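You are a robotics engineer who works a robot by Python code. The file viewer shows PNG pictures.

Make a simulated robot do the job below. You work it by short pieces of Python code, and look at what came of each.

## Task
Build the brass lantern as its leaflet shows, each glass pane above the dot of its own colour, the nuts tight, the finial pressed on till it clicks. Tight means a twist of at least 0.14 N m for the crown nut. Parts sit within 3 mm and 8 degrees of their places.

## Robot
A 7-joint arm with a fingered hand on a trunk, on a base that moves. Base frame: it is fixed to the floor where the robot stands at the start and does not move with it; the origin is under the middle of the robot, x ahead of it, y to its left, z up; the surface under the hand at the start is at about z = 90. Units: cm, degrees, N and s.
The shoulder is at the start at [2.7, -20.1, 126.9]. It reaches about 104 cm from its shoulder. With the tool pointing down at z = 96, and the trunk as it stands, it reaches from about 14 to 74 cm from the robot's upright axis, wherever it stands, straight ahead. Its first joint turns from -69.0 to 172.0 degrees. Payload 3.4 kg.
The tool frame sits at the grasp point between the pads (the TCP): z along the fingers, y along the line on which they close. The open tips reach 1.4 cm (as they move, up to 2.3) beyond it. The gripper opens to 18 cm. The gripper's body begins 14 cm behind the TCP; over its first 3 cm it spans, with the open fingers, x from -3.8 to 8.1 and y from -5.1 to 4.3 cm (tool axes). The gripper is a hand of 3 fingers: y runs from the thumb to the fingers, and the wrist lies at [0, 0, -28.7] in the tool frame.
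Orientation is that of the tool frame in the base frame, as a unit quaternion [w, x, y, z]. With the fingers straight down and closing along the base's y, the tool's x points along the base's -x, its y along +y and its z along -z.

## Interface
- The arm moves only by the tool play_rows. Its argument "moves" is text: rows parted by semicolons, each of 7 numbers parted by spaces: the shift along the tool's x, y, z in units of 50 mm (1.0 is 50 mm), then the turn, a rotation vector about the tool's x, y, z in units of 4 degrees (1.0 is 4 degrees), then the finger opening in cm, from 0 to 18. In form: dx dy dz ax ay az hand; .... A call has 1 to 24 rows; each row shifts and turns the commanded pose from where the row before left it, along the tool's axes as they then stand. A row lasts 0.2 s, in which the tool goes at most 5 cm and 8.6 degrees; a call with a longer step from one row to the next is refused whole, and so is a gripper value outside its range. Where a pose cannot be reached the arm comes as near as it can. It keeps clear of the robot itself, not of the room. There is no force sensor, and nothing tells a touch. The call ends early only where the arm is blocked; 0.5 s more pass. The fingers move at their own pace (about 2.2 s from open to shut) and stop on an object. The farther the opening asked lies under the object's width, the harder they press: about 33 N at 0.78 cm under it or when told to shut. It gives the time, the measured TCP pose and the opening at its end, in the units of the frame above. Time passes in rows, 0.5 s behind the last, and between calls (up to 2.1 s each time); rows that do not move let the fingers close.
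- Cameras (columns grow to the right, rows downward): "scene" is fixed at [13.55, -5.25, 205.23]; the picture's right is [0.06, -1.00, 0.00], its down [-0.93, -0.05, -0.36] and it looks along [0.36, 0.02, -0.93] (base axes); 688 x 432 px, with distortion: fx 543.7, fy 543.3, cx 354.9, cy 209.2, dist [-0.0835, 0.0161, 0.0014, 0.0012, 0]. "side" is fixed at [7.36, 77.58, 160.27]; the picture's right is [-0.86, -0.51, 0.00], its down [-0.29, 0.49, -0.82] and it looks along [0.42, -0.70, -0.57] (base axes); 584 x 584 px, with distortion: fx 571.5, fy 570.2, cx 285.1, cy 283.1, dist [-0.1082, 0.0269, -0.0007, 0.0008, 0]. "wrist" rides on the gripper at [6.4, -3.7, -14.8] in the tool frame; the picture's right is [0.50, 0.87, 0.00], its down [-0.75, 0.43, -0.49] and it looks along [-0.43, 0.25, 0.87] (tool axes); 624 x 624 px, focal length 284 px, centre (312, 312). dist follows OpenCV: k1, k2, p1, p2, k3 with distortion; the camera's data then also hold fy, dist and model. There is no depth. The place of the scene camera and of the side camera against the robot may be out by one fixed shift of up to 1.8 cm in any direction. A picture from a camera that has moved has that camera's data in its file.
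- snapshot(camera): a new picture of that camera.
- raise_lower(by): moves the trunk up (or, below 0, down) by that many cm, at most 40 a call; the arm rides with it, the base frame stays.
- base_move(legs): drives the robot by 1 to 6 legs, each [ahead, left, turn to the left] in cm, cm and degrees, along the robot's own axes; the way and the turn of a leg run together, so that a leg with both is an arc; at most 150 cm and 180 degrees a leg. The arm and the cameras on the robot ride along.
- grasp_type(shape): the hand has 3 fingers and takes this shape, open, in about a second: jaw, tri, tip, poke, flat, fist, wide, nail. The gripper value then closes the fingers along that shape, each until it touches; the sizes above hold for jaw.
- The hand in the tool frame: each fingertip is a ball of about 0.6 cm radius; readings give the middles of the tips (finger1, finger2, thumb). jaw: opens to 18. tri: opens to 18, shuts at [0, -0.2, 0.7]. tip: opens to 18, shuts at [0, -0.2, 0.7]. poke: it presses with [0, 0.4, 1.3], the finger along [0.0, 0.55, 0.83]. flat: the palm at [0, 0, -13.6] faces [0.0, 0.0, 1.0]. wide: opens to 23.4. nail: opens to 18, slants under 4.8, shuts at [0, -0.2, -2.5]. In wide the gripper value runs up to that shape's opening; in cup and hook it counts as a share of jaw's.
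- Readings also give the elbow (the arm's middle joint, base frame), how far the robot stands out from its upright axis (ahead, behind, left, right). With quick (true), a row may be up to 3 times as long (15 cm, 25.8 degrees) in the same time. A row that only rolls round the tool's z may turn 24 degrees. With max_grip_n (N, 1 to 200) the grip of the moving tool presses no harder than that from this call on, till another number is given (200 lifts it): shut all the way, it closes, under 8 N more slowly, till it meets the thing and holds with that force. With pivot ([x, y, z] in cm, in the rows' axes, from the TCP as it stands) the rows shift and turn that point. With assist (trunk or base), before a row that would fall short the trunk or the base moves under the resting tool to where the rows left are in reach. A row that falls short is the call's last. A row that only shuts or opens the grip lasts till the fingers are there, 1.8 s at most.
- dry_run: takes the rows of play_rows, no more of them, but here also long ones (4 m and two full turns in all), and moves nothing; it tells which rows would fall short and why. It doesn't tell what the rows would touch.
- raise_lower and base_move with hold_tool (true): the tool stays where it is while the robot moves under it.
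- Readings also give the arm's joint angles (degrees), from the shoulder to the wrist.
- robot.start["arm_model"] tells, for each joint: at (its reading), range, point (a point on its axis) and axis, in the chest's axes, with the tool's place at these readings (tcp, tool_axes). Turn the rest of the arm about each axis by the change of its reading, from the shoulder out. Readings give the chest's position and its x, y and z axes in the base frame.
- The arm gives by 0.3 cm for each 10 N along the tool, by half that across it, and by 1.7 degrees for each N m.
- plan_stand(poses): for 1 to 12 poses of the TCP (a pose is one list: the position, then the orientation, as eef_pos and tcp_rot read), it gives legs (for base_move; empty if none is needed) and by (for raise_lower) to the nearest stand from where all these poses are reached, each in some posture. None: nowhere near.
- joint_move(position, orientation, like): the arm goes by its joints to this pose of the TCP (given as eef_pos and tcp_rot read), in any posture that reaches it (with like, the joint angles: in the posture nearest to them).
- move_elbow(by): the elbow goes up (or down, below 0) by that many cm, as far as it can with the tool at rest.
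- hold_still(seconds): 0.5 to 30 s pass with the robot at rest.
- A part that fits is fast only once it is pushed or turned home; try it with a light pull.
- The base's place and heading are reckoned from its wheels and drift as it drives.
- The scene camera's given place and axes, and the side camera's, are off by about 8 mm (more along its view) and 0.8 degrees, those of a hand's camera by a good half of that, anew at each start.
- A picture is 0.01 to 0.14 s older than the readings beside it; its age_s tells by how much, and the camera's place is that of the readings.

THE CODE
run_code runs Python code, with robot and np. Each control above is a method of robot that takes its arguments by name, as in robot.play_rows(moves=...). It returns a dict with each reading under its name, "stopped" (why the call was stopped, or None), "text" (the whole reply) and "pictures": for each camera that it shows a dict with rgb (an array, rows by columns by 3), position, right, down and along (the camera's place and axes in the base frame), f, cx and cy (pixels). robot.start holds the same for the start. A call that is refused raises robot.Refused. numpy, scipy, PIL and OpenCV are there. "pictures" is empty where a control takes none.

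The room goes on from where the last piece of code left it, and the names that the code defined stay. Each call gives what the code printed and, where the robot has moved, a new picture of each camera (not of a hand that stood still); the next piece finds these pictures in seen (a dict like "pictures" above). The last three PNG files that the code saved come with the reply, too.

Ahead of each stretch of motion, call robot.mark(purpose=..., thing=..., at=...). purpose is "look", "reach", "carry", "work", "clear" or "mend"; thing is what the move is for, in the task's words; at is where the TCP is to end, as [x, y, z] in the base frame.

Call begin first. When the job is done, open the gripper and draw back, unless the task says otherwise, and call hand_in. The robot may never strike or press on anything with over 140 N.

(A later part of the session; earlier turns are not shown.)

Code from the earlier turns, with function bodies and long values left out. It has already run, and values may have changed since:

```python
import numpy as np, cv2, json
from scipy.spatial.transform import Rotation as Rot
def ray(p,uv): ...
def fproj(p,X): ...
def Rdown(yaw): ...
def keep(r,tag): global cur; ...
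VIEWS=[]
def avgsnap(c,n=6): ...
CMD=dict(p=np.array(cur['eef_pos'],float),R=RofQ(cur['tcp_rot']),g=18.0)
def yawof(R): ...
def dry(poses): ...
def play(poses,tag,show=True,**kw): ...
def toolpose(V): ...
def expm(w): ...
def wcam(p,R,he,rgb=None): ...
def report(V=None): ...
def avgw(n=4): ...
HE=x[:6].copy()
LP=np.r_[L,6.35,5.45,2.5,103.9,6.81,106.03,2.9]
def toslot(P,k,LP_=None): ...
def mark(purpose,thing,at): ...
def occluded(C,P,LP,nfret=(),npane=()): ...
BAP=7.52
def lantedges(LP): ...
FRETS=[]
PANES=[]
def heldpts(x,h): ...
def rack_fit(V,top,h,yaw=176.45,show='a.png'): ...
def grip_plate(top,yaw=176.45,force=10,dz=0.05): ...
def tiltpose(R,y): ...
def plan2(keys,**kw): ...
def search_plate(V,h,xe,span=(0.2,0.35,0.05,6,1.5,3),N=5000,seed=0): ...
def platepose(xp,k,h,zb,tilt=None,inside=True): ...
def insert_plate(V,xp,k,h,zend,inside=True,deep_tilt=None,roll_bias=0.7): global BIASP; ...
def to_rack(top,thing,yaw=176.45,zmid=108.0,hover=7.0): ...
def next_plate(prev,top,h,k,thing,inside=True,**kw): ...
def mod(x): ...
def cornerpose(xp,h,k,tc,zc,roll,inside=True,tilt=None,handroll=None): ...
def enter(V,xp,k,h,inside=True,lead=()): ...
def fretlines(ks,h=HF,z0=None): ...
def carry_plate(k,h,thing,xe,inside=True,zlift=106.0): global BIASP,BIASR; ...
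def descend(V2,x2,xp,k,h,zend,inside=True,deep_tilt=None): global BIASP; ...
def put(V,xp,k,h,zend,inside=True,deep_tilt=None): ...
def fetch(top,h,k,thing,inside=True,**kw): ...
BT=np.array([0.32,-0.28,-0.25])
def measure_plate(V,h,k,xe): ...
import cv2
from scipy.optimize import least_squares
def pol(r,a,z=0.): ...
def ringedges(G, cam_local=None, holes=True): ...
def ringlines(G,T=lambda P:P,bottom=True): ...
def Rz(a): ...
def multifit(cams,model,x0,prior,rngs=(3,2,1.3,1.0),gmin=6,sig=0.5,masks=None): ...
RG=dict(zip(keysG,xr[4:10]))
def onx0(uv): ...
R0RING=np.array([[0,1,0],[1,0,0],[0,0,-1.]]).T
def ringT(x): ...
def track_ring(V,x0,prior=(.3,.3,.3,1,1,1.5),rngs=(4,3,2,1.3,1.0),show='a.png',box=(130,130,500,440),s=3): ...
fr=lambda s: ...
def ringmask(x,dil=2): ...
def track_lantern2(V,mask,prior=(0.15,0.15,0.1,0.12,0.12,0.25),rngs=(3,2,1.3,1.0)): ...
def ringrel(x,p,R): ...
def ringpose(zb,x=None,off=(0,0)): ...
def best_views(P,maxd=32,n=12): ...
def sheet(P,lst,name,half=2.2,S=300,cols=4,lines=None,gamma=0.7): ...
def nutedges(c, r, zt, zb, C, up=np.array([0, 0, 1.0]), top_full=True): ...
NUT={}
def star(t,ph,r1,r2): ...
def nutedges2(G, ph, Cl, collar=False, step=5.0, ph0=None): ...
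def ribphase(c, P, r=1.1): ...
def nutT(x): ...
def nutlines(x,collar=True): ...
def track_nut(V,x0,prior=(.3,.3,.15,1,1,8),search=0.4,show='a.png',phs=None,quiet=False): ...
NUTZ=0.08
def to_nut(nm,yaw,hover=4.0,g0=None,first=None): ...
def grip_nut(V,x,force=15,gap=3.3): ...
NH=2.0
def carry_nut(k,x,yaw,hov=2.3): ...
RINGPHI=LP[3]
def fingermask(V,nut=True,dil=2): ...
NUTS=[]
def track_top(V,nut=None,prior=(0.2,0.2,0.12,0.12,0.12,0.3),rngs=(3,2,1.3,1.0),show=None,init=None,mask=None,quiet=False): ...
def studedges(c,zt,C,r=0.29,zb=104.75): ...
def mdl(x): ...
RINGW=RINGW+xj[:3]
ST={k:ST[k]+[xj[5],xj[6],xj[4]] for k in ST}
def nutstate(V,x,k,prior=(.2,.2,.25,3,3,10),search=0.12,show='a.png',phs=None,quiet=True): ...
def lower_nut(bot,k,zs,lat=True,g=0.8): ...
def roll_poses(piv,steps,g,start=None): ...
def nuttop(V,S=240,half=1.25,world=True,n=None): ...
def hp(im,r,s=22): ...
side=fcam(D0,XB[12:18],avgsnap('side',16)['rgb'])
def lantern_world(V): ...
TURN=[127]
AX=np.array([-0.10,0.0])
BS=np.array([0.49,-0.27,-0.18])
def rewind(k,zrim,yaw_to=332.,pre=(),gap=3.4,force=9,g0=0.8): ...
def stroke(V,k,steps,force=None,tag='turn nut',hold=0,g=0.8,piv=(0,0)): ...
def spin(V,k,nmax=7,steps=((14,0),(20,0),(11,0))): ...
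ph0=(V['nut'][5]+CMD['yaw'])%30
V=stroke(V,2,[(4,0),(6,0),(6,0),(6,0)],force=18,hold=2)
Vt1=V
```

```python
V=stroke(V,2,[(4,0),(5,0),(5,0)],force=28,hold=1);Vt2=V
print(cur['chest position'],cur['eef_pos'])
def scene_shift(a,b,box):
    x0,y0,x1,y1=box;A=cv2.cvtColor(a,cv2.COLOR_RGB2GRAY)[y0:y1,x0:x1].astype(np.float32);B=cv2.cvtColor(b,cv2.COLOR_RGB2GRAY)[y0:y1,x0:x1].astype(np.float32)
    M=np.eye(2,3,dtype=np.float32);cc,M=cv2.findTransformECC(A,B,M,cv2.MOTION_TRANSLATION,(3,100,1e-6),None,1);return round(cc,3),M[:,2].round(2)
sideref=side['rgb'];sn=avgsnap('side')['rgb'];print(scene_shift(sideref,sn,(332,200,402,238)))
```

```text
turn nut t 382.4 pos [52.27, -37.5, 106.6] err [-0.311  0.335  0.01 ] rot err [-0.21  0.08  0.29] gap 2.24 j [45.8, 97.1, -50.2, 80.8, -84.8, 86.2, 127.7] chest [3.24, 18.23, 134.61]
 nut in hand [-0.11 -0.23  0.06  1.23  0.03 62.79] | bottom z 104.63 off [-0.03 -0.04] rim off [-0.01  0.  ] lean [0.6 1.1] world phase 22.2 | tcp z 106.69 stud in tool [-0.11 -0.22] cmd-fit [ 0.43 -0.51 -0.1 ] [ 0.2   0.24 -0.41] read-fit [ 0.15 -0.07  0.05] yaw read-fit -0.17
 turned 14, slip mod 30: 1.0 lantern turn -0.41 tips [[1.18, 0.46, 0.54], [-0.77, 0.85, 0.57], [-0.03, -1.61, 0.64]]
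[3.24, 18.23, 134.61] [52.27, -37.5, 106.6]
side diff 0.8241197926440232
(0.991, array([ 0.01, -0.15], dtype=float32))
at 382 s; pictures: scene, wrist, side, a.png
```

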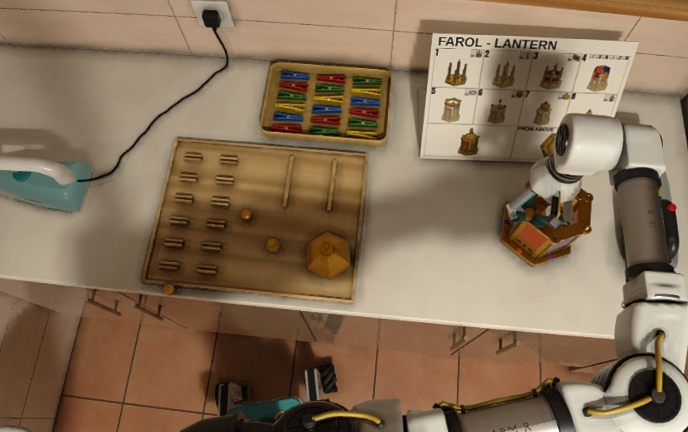

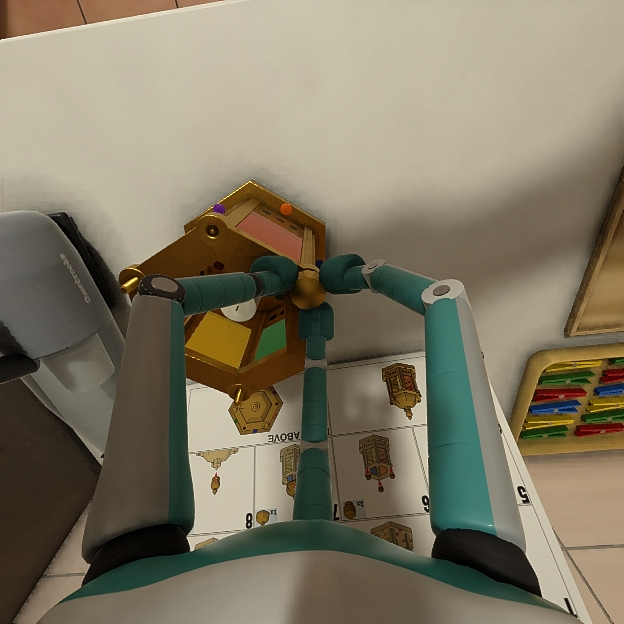

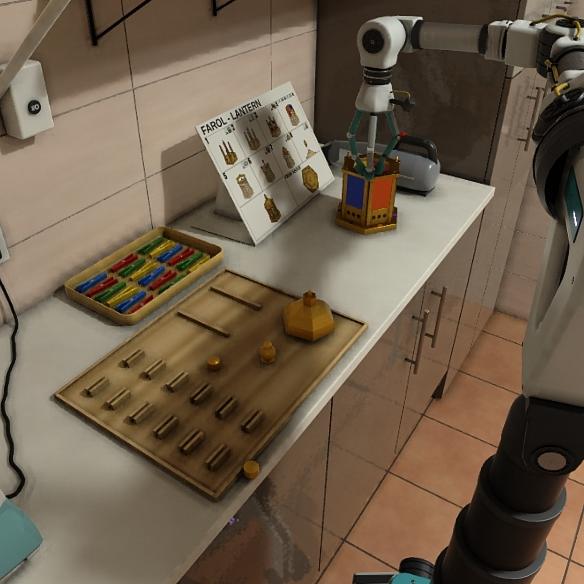

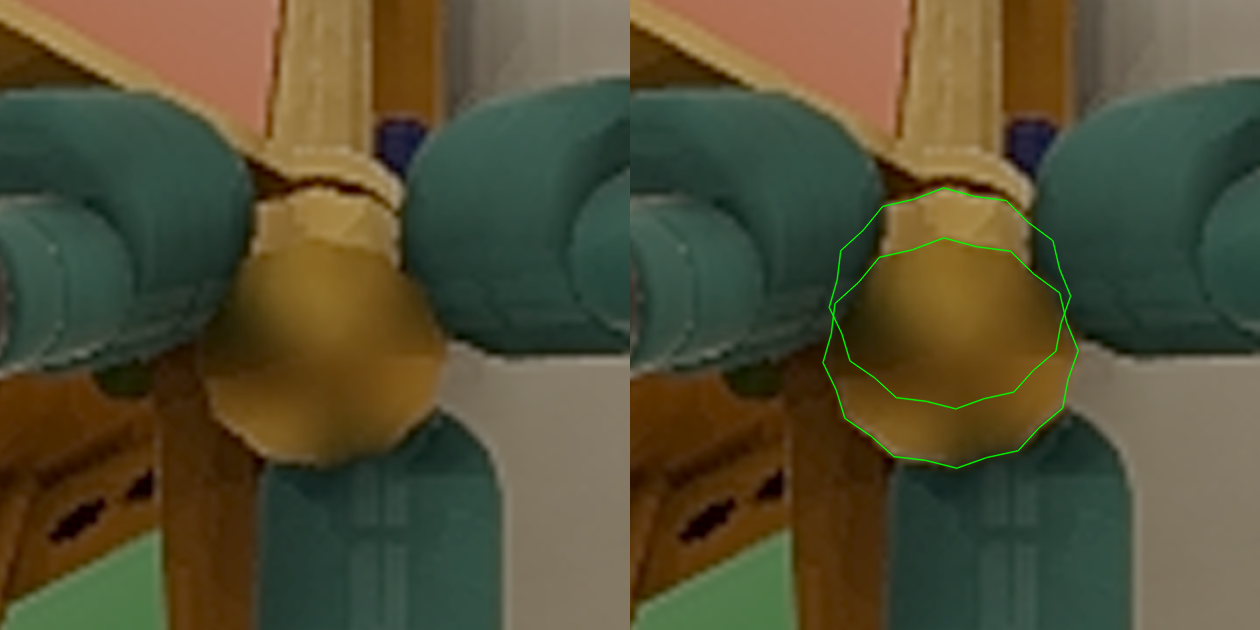

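```python
V=stroke(V,2,[(5,0),(6,0),(5,0)]);Vt3=V
print(cur['chest position'],cur['eef_pos'])
sn=avgsnap('side')['rgb'];print(scene_shift(sideref,sn,(332,200,402,238)))
```

```text
turn nut t 383.7 pos [52.17, -37.36, 106.71] err [-0.411  0.475  0.12 ] rot err [-0.11 -0.2   0.28] gap 2.24 j [46.4, 97.3, -50.3, 81.0, -84.8, 86.5, 143.7] chest [3.08, 18.07, 134.32]
 nut in hand [-0.15 -0.21  0.06  0.85  0.64 68.43] | bottom z 104.61 off [-0.03  0.01] rim off [-0.    0.01] lean [0.7 0.2] world phase 12.0 | tcp z 106.67 stud in tool [-0.16 -0.21] cmd-fit [ 0.4  -0.52 -0.08] [ 0.27  0.36 -0.6 ] read-fit [ 0.13 -0.13 -0.02] yaw read-fit -0.29
 turned 16, slip mod 30: 5.6 lantern turn -0.60 tips [[1.18, 0.46, 0.54], [-0.77, 0.85, 0.57], [-0.03, -1.61, 0.64]]
[3.08, 18.07, 134.32] [52.17, -37.36, 106.71]
side diff 0.8217194048289235
(0.994, array([-0.02, -0.12], dtype=float32))
at 384 s; pictures: scene, wrist, side, a.png
```

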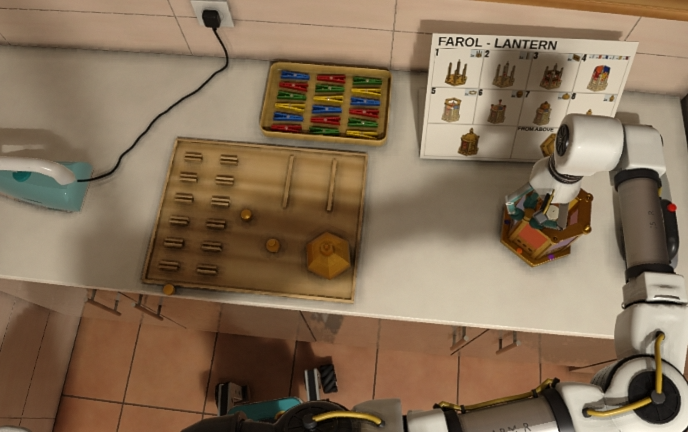

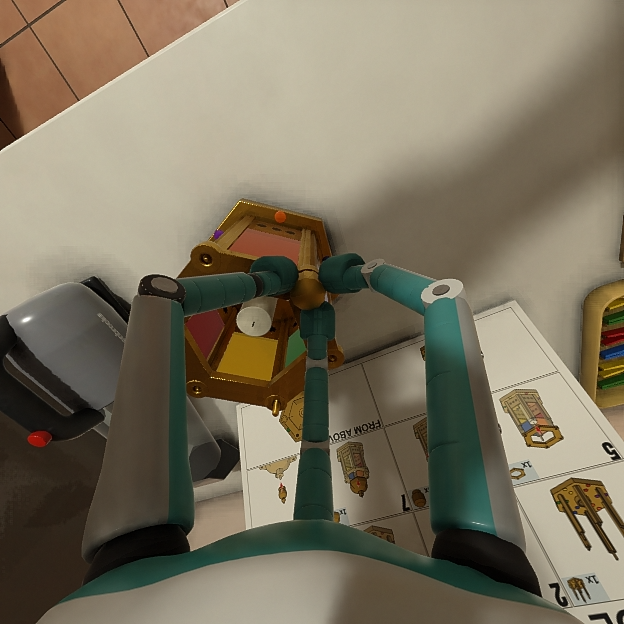

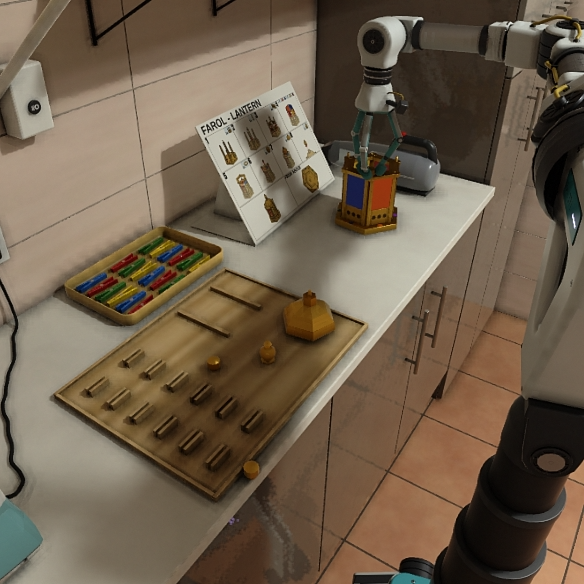

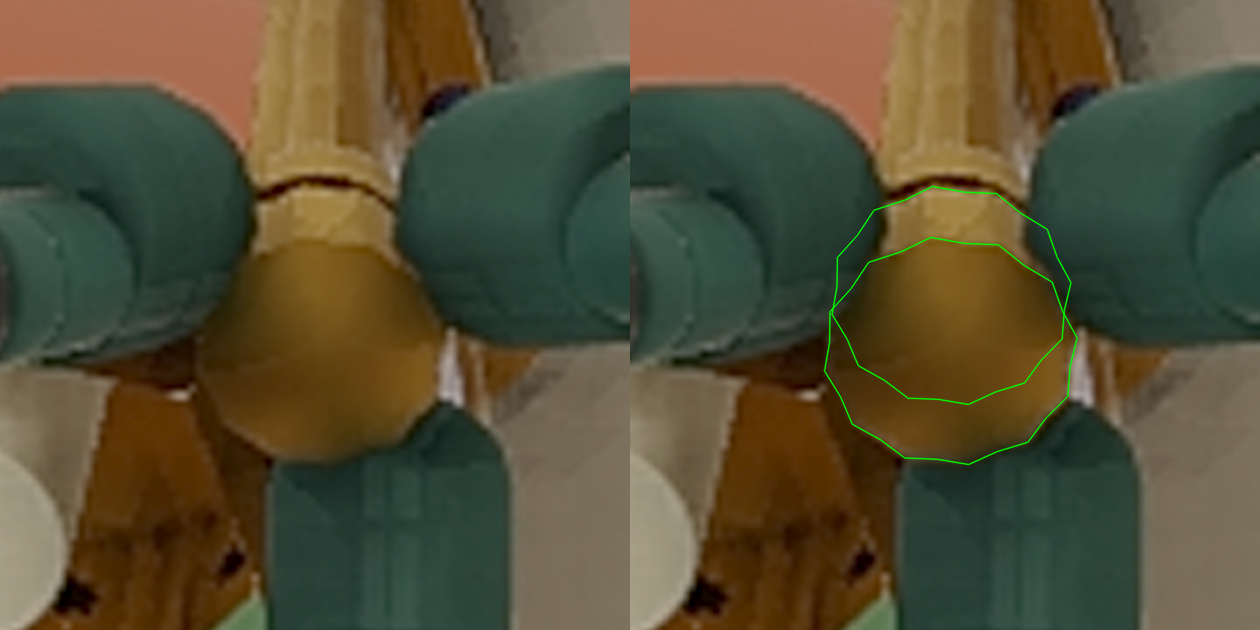

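```python
def springback(Va,Vb):
    # hand's pose change between two pictures, from the still room
    A=cv2.cvtColor(Va['wrist']['rgb'],cv2.COLOR_RGB2GRAY);B=cv2.cvtColor(Vb['wrist']['rgb'],cv2.COLOR_RGB2GRAY)
    m=np.full((624,624),255,np.uint8);m[500:]=0
    cv2.fillPoly(m,[np.array([(50,624),(120,255),(250,235),(380,235),(495,255),(570,624),(400,624),(405,345),(345,330),(345,540),(280,540),(280,330),(215,345),(215,624)])],0)
    pts=cv2.goodFeaturesToTrack(A,400,0.01,6,mask=m);q,st,_=cv2.calcOpticalFlowPyrLK(A,B,pts,None,winSize=(15,15),maxLevel=2)
    a=pts[st[:,0]==1,0];b=q[st[:,0]==1,0]
    p,R=Va['fit'];c=wcam(p,R,HE);P=[];keep_=[]
    for uv in a:
        C,v=ray(c,uv);Q=C+v*(90-C[2])/v[2] if v[2]<-0.05 else None
        if Q is None: P.append(C+v*200);keep_.append(False);continue
        ok=np.linalg.norm(Q[:2]-LP[:2])>22 or True
        # skip the lantern itself (unknown depth)
        t=np.linspace(0,1,40)[:,None];L=C+(Q-C)*t;hit=((np.linalg.norm(L[:,:2]-LP[:2],axis=1)<9.2)&(L[:,2]<107.5)).any()
        if Q[0]<36.5-0.06*0 and True: Q=C+v*(0-C[2])/v[2]      # floor
        elif Q[0]>71 and -58<Q[1]<-15: Q=C+(Q-C)*0.85
        P.append(Q);keep_.append(not hit)
    P=np.array(P)[keep_];b=b[keep_]
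    f=lambda x:(fproj(wcam(p+x[:3],expm(x[3:])@R,HE),P)-b).ravel()
    s=least_squares(f,np.zeros(6),loss='cauchy',f_scale=0.15)
    print('spring-back: n',len(P),'rms %.2f'%np.median(np.abs(s.fun)),'shift',s.x[:3].round(3),'rot',s.x[3:].round(3),'q7',Va['j'][6],'->',Vb['j'][6],'| twist about %.2f N m'%(-s.x[5]/1.7))
    return s.x
def open_measure(V,k,gap=3.6):
    Vb=play([(CMD['p'],CMD['R'],gap)],'let go');Vb['wrist']['rgb']=avgw(6)
    x,p,R,bot=nutstate(Vb,V['nut'],k,search=0.35,phs=(-10,0,10));print('lag now %.2f'%lantern_world(Vb),Vb['j'].tolist(),V['j'].tolist())
    springback(V,Vb);return Vb
mark('clear','nut',np.r_[ST[2][:2],111])
V=open_measure(V,2)
```

```text
let go t 385.2 pos [52.28, -37.57, 106.8] err [-0.301  0.265  0.21 ] rot err [-0.16 -0.05 -0.13] gap 3.69 j [46.4, 97.2, -50.1, 80.9, -85.1, 86.9, 144.3] chest [3.22, 18.1, 134.37]
 nut in hand [-0.07 -0.06  0.12  0.29  0.38 68.96] | bottom z 104.63 off [-0.02  0.02] rim off [-0.01  0.03] lean [0.2 0.3] world phase 11.9 | tcp z 106.75 stud in tool [-0.1  -0.07] cmd-fit [ 0.49 -0.39 -0.16] [0.49 0.25 0.1 ] read-fit [ 0.11 -0.03  0.11] yaw read-fit -0.10
lag now 0.10 [46.4, 97.2, -50.1, 80.9, -85.1, 86.9, 144.3] [46.4, 97.3, -50.3, 81.0, -84.8, 86.5, 143.7]
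spring-back: n 188 rms 0.17 shift [-0.126 -0.151  0.128] rot [-0.167  0.086 -0.604] q7 143.7 -> 144.3 | twist about 0.36 N m
at 385 s; pictures: scene, wrist, side, a.png
```

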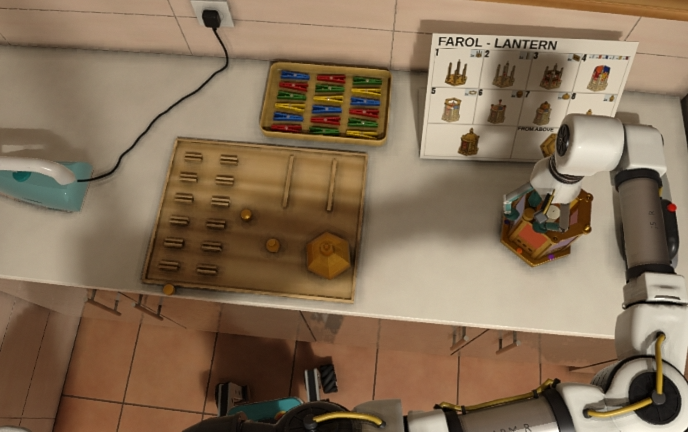

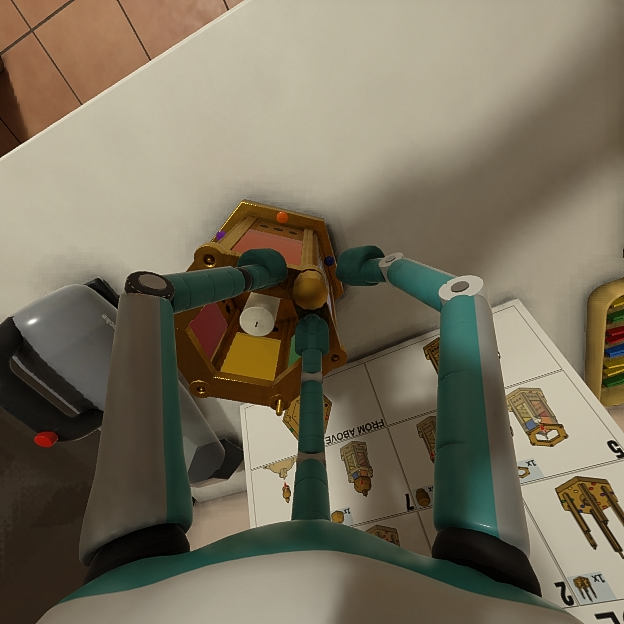

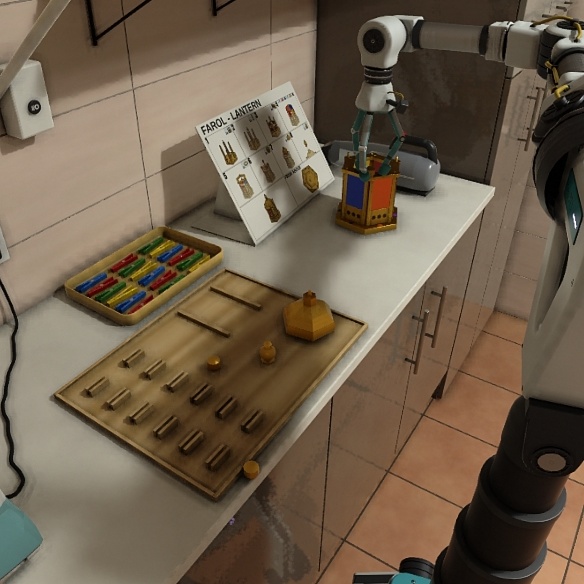

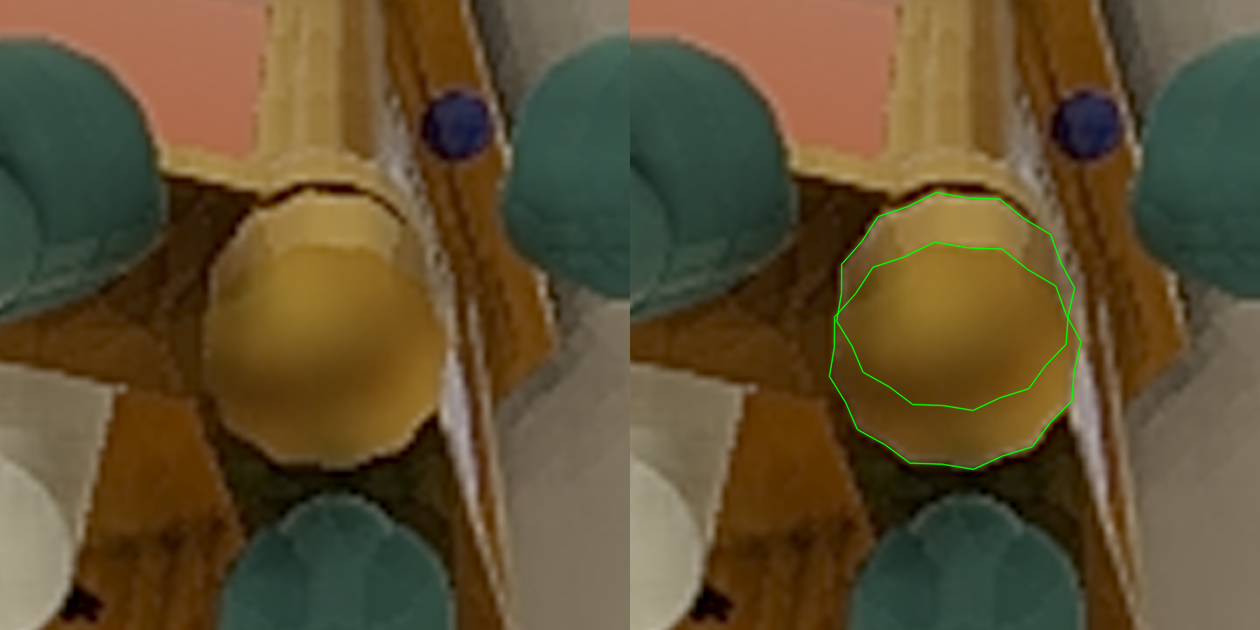

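```python
NUTS.append(2);ZSEAT=106.62
def to_nut(nm,yaw,hover=4.0,rise=4.0,gap=3.8):
    N=NUT[nm];g=N[:3]+[0,0,NUTZ];mark('reach','nut',g)
    P=CMD['p'];y0=CMD['yaw'];pre=g+BT+[0,0,hover]
    d=pre[:2]-P[:2];Lt=np.linalg.norm(d);d/=Lt;fr=lambda s:y0+(yaw-y0)*(0.12+0.88*s/Lt)
    ks=[(P+[0,0,rise],fr(0),None,CMD['g'],3.0),(np.r_[P[:2]+d*14,111.8],fr(14),None,gap),(np.r_[pre[:2]-d*9,104.0],fr(Lt-9),None,gap),(pre+[0,0,1.5],yaw,None,gap),(pre,yaw,None,gap)]
    ps=plan2(ks,blend=1.6,v=4.7,w=8.4,acc=1.8)
    print([np.round(q[0]-P,1).tolist() for q in ps[:5]])
    r=dry(ps);assert 'every row is in reach' in r['text']
    V=play(ps,'pre nut '+nm);V['wrist']['rgb']=avgw();report(V)
    p,R=toolpose(V);x0=np.r_[R.T@(N[:3]-p),0,0,(N[3]-yawof(R))%30]
    x=track_nut(V,x0);print('nut world',(p+R@x[:3]).round(2))
    return V,x
V,xn=to_nut('B',160.9)
AX_=AX.copy();AX=np.array([-0.07,0.03])
V,xn2=grip_nut(V,xn,force=6);AX=AX_
```

```text
[[0.0, 0.0, 0.6], [0.0, 0.0, 1.9], [0.0, 0.0, 3.3], [0.1, 1.6, 4.1], [0.3, 5.6, 4.5]]
19 rows; dry: every row is in reach
fingertips at the last pose, as now bent (base frame): [[53.5, 18.8, 95.6], [54.8, 22.8, 95.6], [57.6, 19.6, 95.6]]
pre nut B t 390.2 pos [55.29, 20.43, 96.34] err [-0.181  0.274  0.044] rot err [-0.13  0.19 -0.02] gap 3.86 j [65.8, 33.9, -68.6, 92.0, -110.1, 97.6, 83.7] chest [3.29, 18.48, 134.6]
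 cam-derived [55.32 20.44 96.29] cmd-meas [ 0.15 -0.28  0.01] rot [-0.04 -0.11 -0.02] yaw 160.92 eef-cam [-0.03 -0.01  0.05] tips [[2.17, 1.3, 0.68], [-2.17, 1.28, 0.71], [0.06, -2.43, 0.78]]
nut: n 102 / 102 med 0.08 [ 0.    0.12  3.91  0.23 -0.17 15.03] +- [0.01 0.01 0.04 0.42 0.41 0.66]
nut world [55.2  20.48 92.38]
at nut t 391.3 pos [55.22, 20.35, 92.55] err [-0.14   0.231  0.08 ] rot err [-0.11  0.35 -0.02] gap 3.29 j [63.1, 33.8, -70.0, 90.6, -112.5, 94.2, 82.8] chest [3.29, 18.47, 134.6]
nut: n 99 / 102 med 0.09 [-0.06  0.    0.09  0.66  0.42 15.19] +- [0.01 0.01 0.03 0.37 0.33 0.58]
grip nut t 392.3 pos [55.22, 20.39, 92.52] err [-0.14   0.271  0.05 ] rot err [-0.04  0.25 -0.02] gap 2.0 j [63.0, 33.7, -70.0, 90.6, -112.5, 94.2, 82.8] chest [3.29, 18.47, 134.6]
[[1.41, 0.81, 0.62], [-1.35, 0.83, 0.73], [-0.08, -1.54, 0.71]]
nut: n 86 / 102 med 0.08 [-0.02  0.08  0.    1.49  0.86 13.33] +- [0.01 0.01 0.03 0.63 0.44 0.69]
at 392 s; pictures: scene, wrist, side, a.png, b.png, c.png
```

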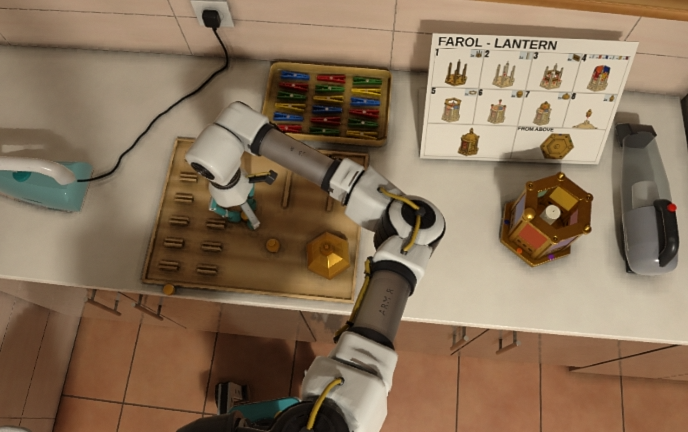

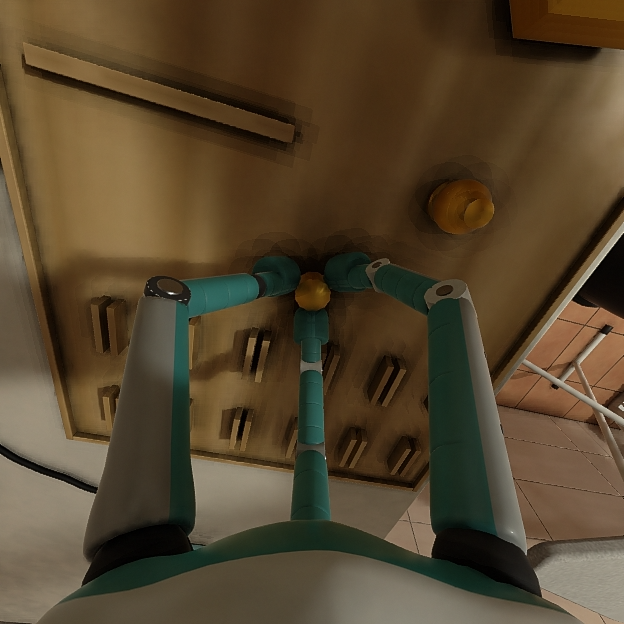

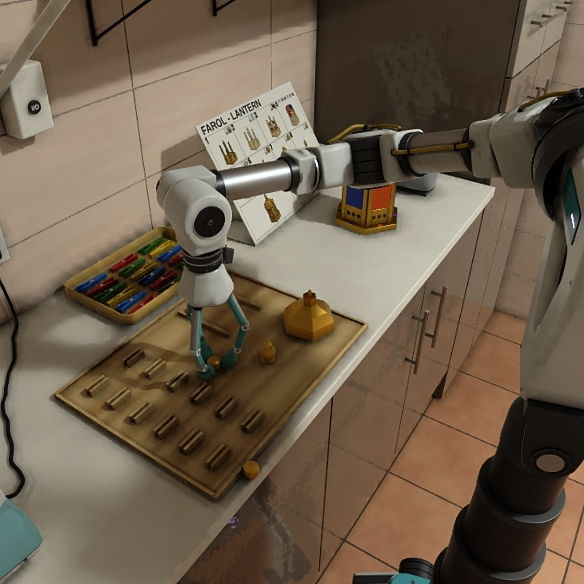

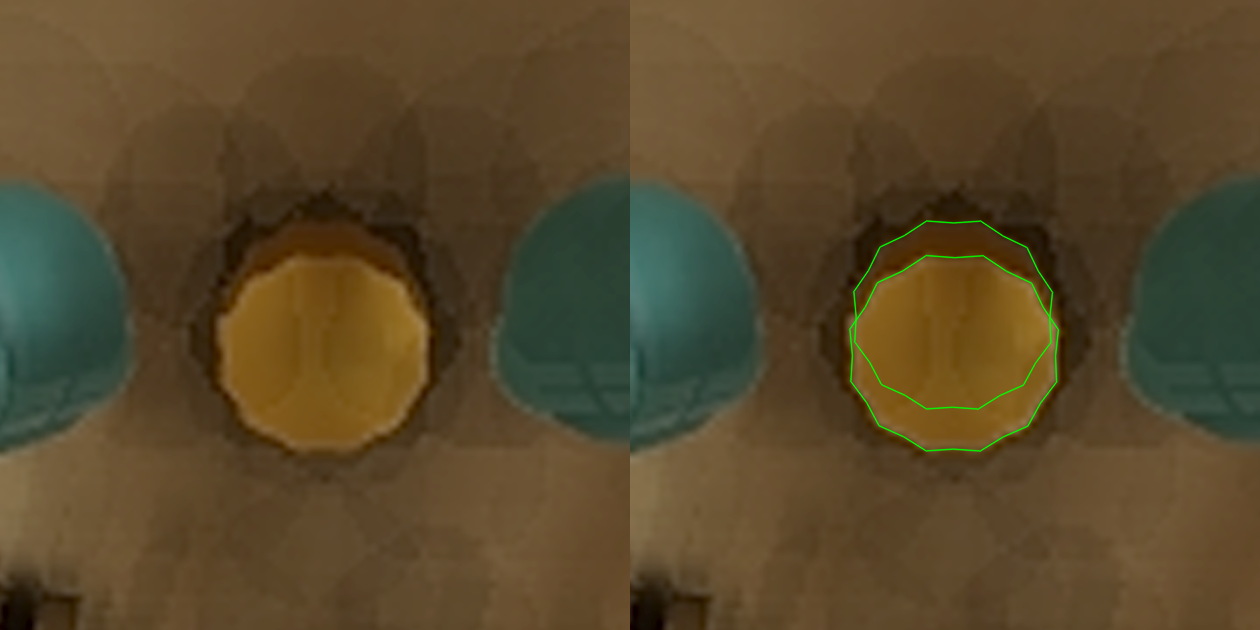

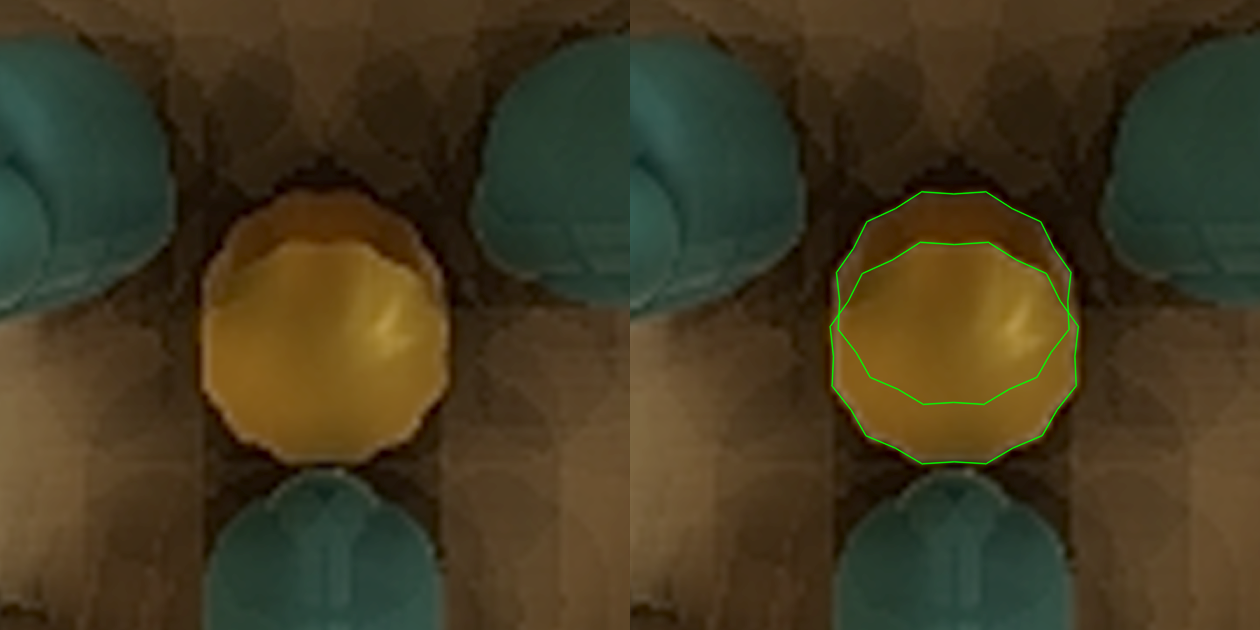

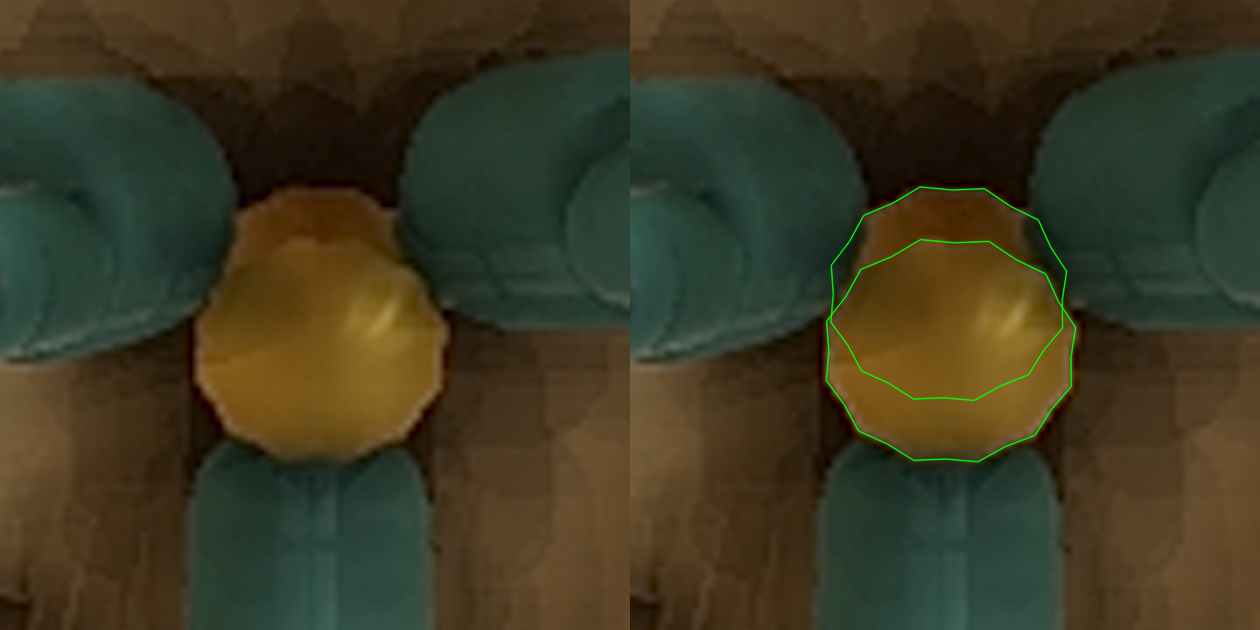

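```python
def carry_nut(k,x,yaw,hov=0.7):
    mark('carry','nut',np.r_[ST[k][:2],107.0])
    P=CMD['p'].copy();y0=CMD['yaw']
    over=np.r_[ST[k][:2],106.06+hov+NH+x[2]]+BS-Rdown(yaw)@np.r_[x[:2]-AX,0]
    d=over[:2]-P[:2];Lt=np.linalg.norm(d);d/=Lt;fr=lambda s:y0+(yaw-y0)*(0.1+0.9*s/Lt)
    ps=plan2([(P+[0,0,1.5],y0,None,0.8,1.5),(P+[0,0,8],fr(0),None,0.8),(np.r_[P[:2]+d*(Lt-34),110.5],fr(Lt-34),None,0.8),(np.r_[over[:2]-d*9,112.3],fr(Lt-6),None,0.8),(over+[0,0,2.4],yaw,None,0.8,3.0),(over,yaw,None,0.8,1.4)],blend=1.8,v=4.5,w=8.4,acc=1.5)
    r=dry(ps);assert 'every row is in reach' in r['text']
    V=play(ps,'nut over');V['wrist']['rgb']=avgw();report(V)
    x,p,R,bot=nutstate(V,x,k,search=0.2,quiet=False)
    track_top(V,x,show='b.png',quiet=True)
    return V
V=carry_nut(0,xn2,312.)
```

```text
24 rows; dry: every row is in reach
fingertips at the last pose, as now bent (base frame): [[62.7, -44.8, 108.0], [60.7, -46.6, 108.0], [60.1, -44.0, 108.0]]
nut over t 398.4 pos [61.15, -45.06, 108.61] err [-0.348  0.345  0.026] rot err [-0.3   0.13 -0.53] gap 2.13 j [73.7, 78.3, -58.3, 47.3, -103.6, 98.7, -152.9] chest [3.19, 17.98, 134.64]
 cam-derived [ 61.08 -45.25 108.67] cmd-meas [ 0.42 -0.16 -0.09] rot [ 0.32 -0.03  0.5 ] yaw -48.5 eef-cam [ 0.07  0.19 -0.06] tips [[1.28, 0.75, 0.57], [-1.32, 0.74, 0.76], [0.0, -1.6, 0.67]]
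nut: n 71 / 102 med 0.09 [-0.06 -0.04  0.09  0.5   0.57  9.25] +- [0.02 0.01 0.05 0.68 0.65 0.81]
top: n 162 / 167 med 0.28 p [ 61.11 -45.05 108.69] yaw -48.24 sd [0.01 0.01 0.02 0.06 0.06 0.08] cmd-fit [ 0.39 -0.35 -0.1 ] [ 0.44 -0.25  0.24] read-fit [-0.03 -0.2  -0.02]
 nut in hand [-0.06 -0.04  0.09  0.5   0.57  9.25] | bottom z 106.60 off [-0.08  0.09] rim off [-0.08  0.08] lean [ 0.2 -0.3] world phase 21.0 | tcp z 108.69 stud in tool [-0.05  0.08] cmd-fit [ 0.39 -0.35 -0.1 ] [ 0.44 -0.25  0.24] read-fit [-0.03 -0.2  -0.02] yaw read-fit -0.26
at 398 s; pictures: scene, wrist, side, a.png, b.png
```

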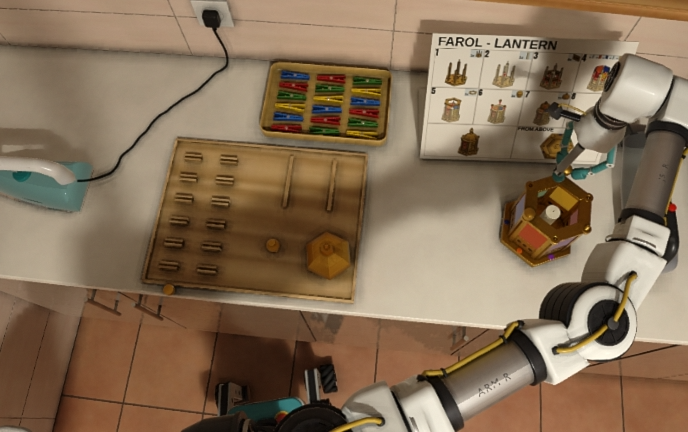

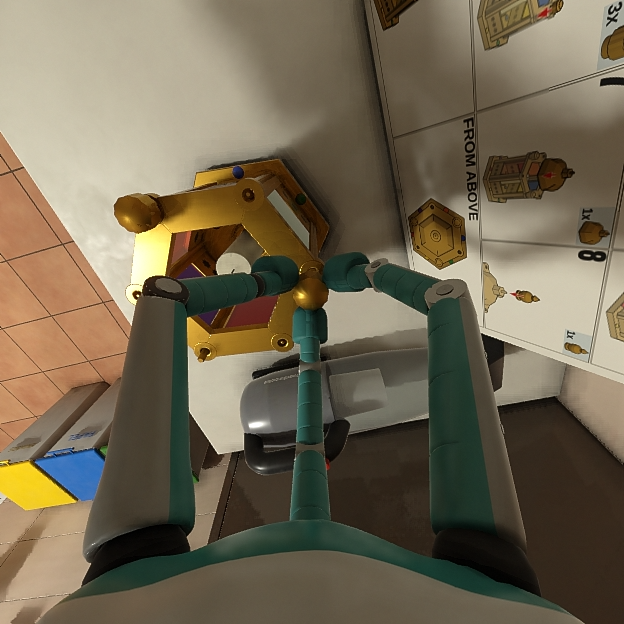

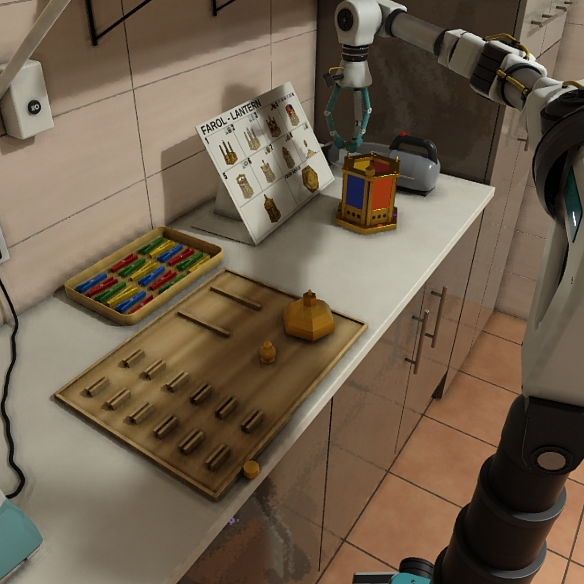

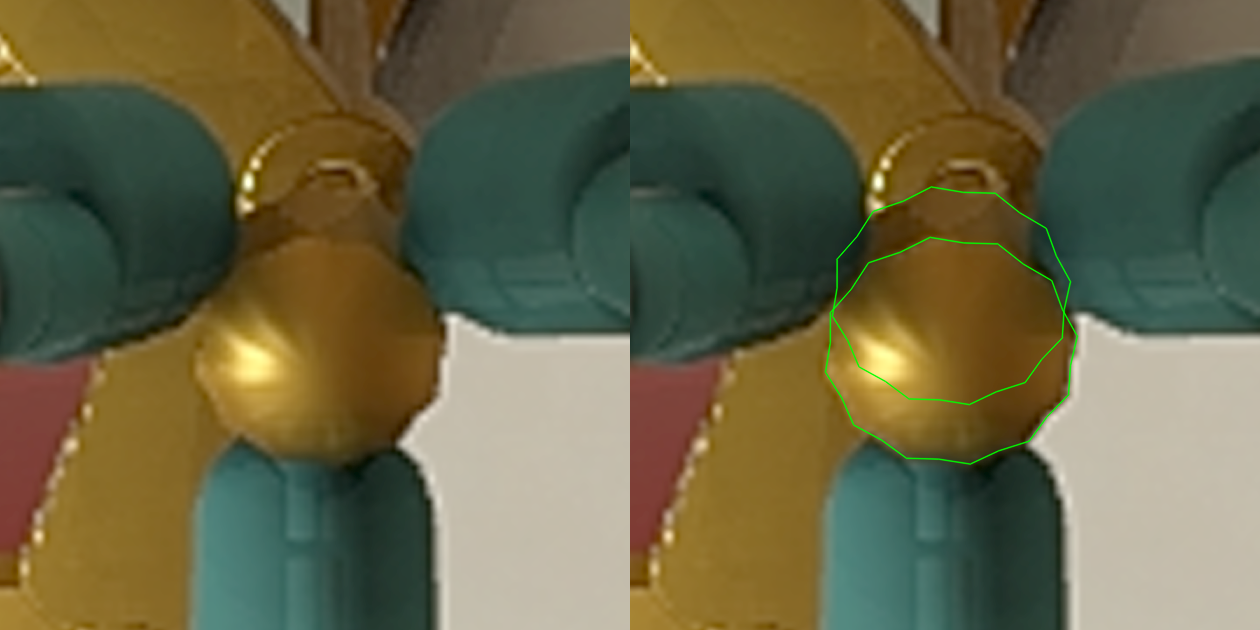

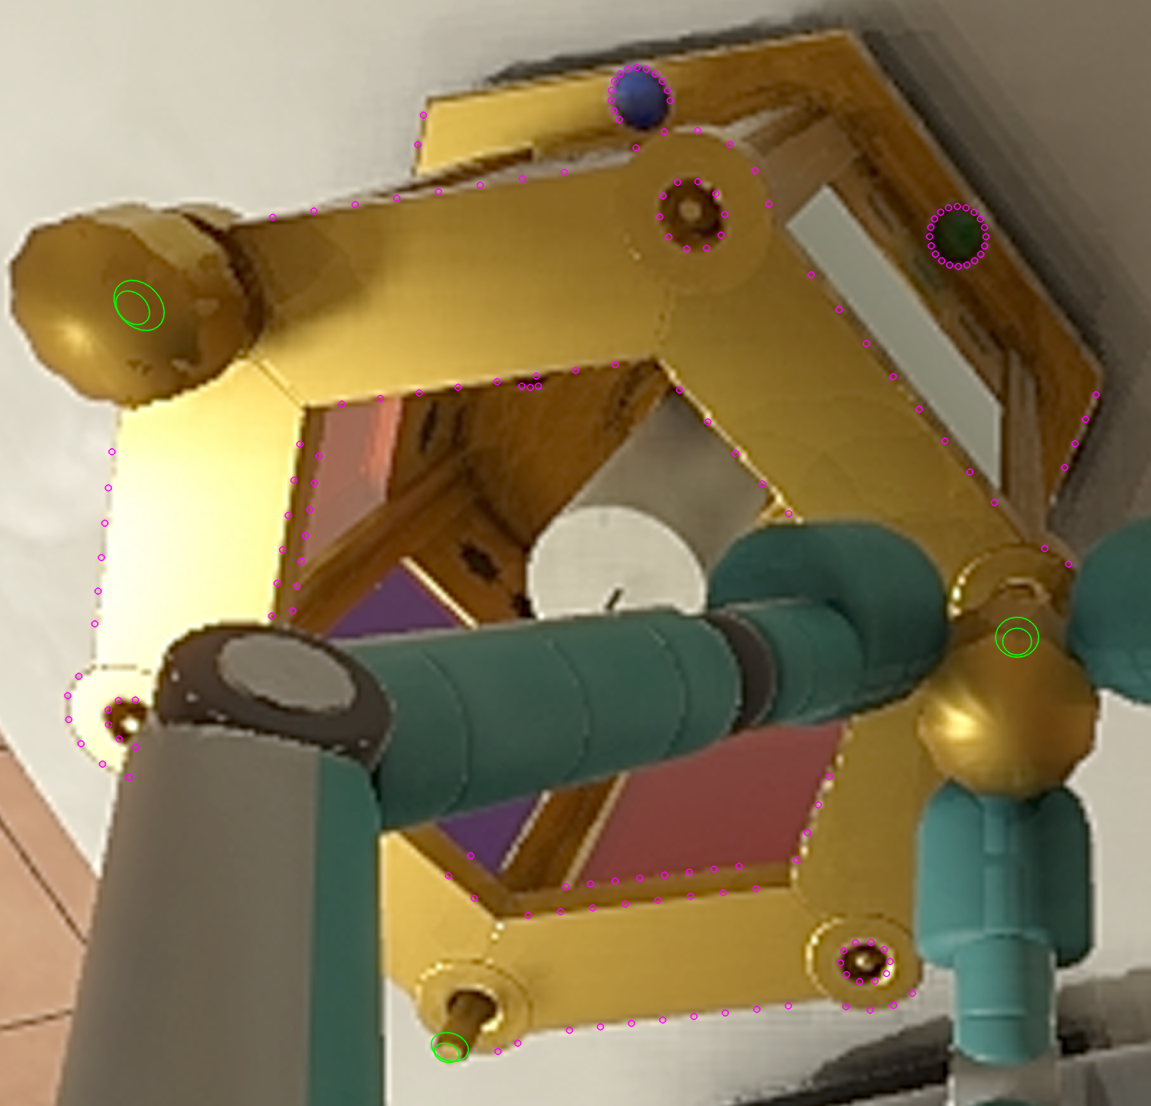

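```python
def refit_ring(Vs,free=(0,2,4)):
    global RINGW,RINGPHI
    pre=[];masks=[]
    for Vv in Vs:
        p0,R0=Vv['fit'];c=wcam(p0,R0,HE);C=c['position'];Rr=Rz(RINGPHI)
        A,B=ringedges(RG,Rr.T@(C-RINGW));uv=fproj(c,A@Rr.T+RINGW)
        far=np.ones(len(A),bool)
        for j in (0,2,4):
            for dz in (0,0.4,0.8):
                q=fproj(c,ST[j][None]-[0,0,dz]+([0,0,0.6] if j in NUTS else 0));far&=np.linalg.norm(uv-q,axis=1)>(1.3 if j in NUTS else 0.42)*284/np.linalg.norm(ST[j]-C)
        A2,B2=lantedges(LP);k2=~occluded(C,A2,LP,FRETS,PANES)
        rm=ringmask(np.r_[R0.T@(RINGW-p0),np.degrees(Rot.from_matrix(R0.T@Rr@R0RING.T).as_rotvec())]);k2&=~rm(fproj(c,A2))
        for j in range(6):
            if toslot(C,j)[0,0]>BAP-0.5: k2[240+12*j:240+12*j+12]=False
        pre.append((p0,R0,A[far],B[far],A2[k2],B2[k2],C));masks.append(fingermask(Vv,Vv.get('nut')))
    def mdl(x):
        out=[]
        for i,(p0,R0,A,B,A2,B2,C) in enumerate(pre):
            d=x[3+6*i:9+6*i];c=wcam(p0+d[:3],expm(d[3:])@R0,HE);Rr=Rz(RINGPHI+x[2]);o=RINGW+np.r_[x[:2],0]
            SS=[studedges(ST[j][:2],ST[j][2],C) for j in (0,2,4) if j not in NUTS]
            out.append((fproj(c,np.vstack([A@Rr.T+o,A2]+[s[0] for s in SS])),fproj(c,np.vstack([B@Rr.T+o,B2]+[s[1] for s in SS]))))
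        return out
    x,sd,info=multifit([Vv['wrist']['rgb'] for Vv in Vs],mdl,np.zeros(3+6*len(Vs)),np.r_[.1,.1,.8,[.2,.2,.2,.2,.2,.5]*len(Vs)],rngs=(2,1.5,1.3,1),masks=masks)
    print('ring shift',x[:3].round(2),sd[:3].round(2),info)
    RINGW=RINGW+np.r_[x[:2],0];RINGPHI+=x[2];print(RINGW,RINGPHI)
refit_ring([V,VIEWS[-5],Vt3,Vt2,Vt1])
x,p,R,bot=nutstate(V,V['nut'],0);track_top(V,x,show='b.png',quiet=True);print(VIEWS[-5]['tag'])
```

```text
ring shift [ 0.01 -0.01 -0.26] [0.01 0.01 0.06] [(189, 289, 0.26), (180, 294, 0.26), (154, 293, 0.27), (189, 298, 0.24), (207, 290, 0.27)]
[ 54.424 -44.016 104.751] 19.721817275977532
 nut in hand [-0.06 -0.04  0.09  0.43  0.56  9.23] | bottom z 106.59 off [-0.07  0.06] rim off [-0.06  0.05] lean [ 0.2 -0.3] world phase 20.8 | tcp z 108.68 stud in tool [-0.04  0.04] cmd-fit [ 0.37 -0.32 -0.09] [ 0.41 -0.35  0.41] read-fit [-0.05 -0.17 -0.01] yaw read-fit -0.08
let go
at 398 s; pictures: a.png, b.png
```

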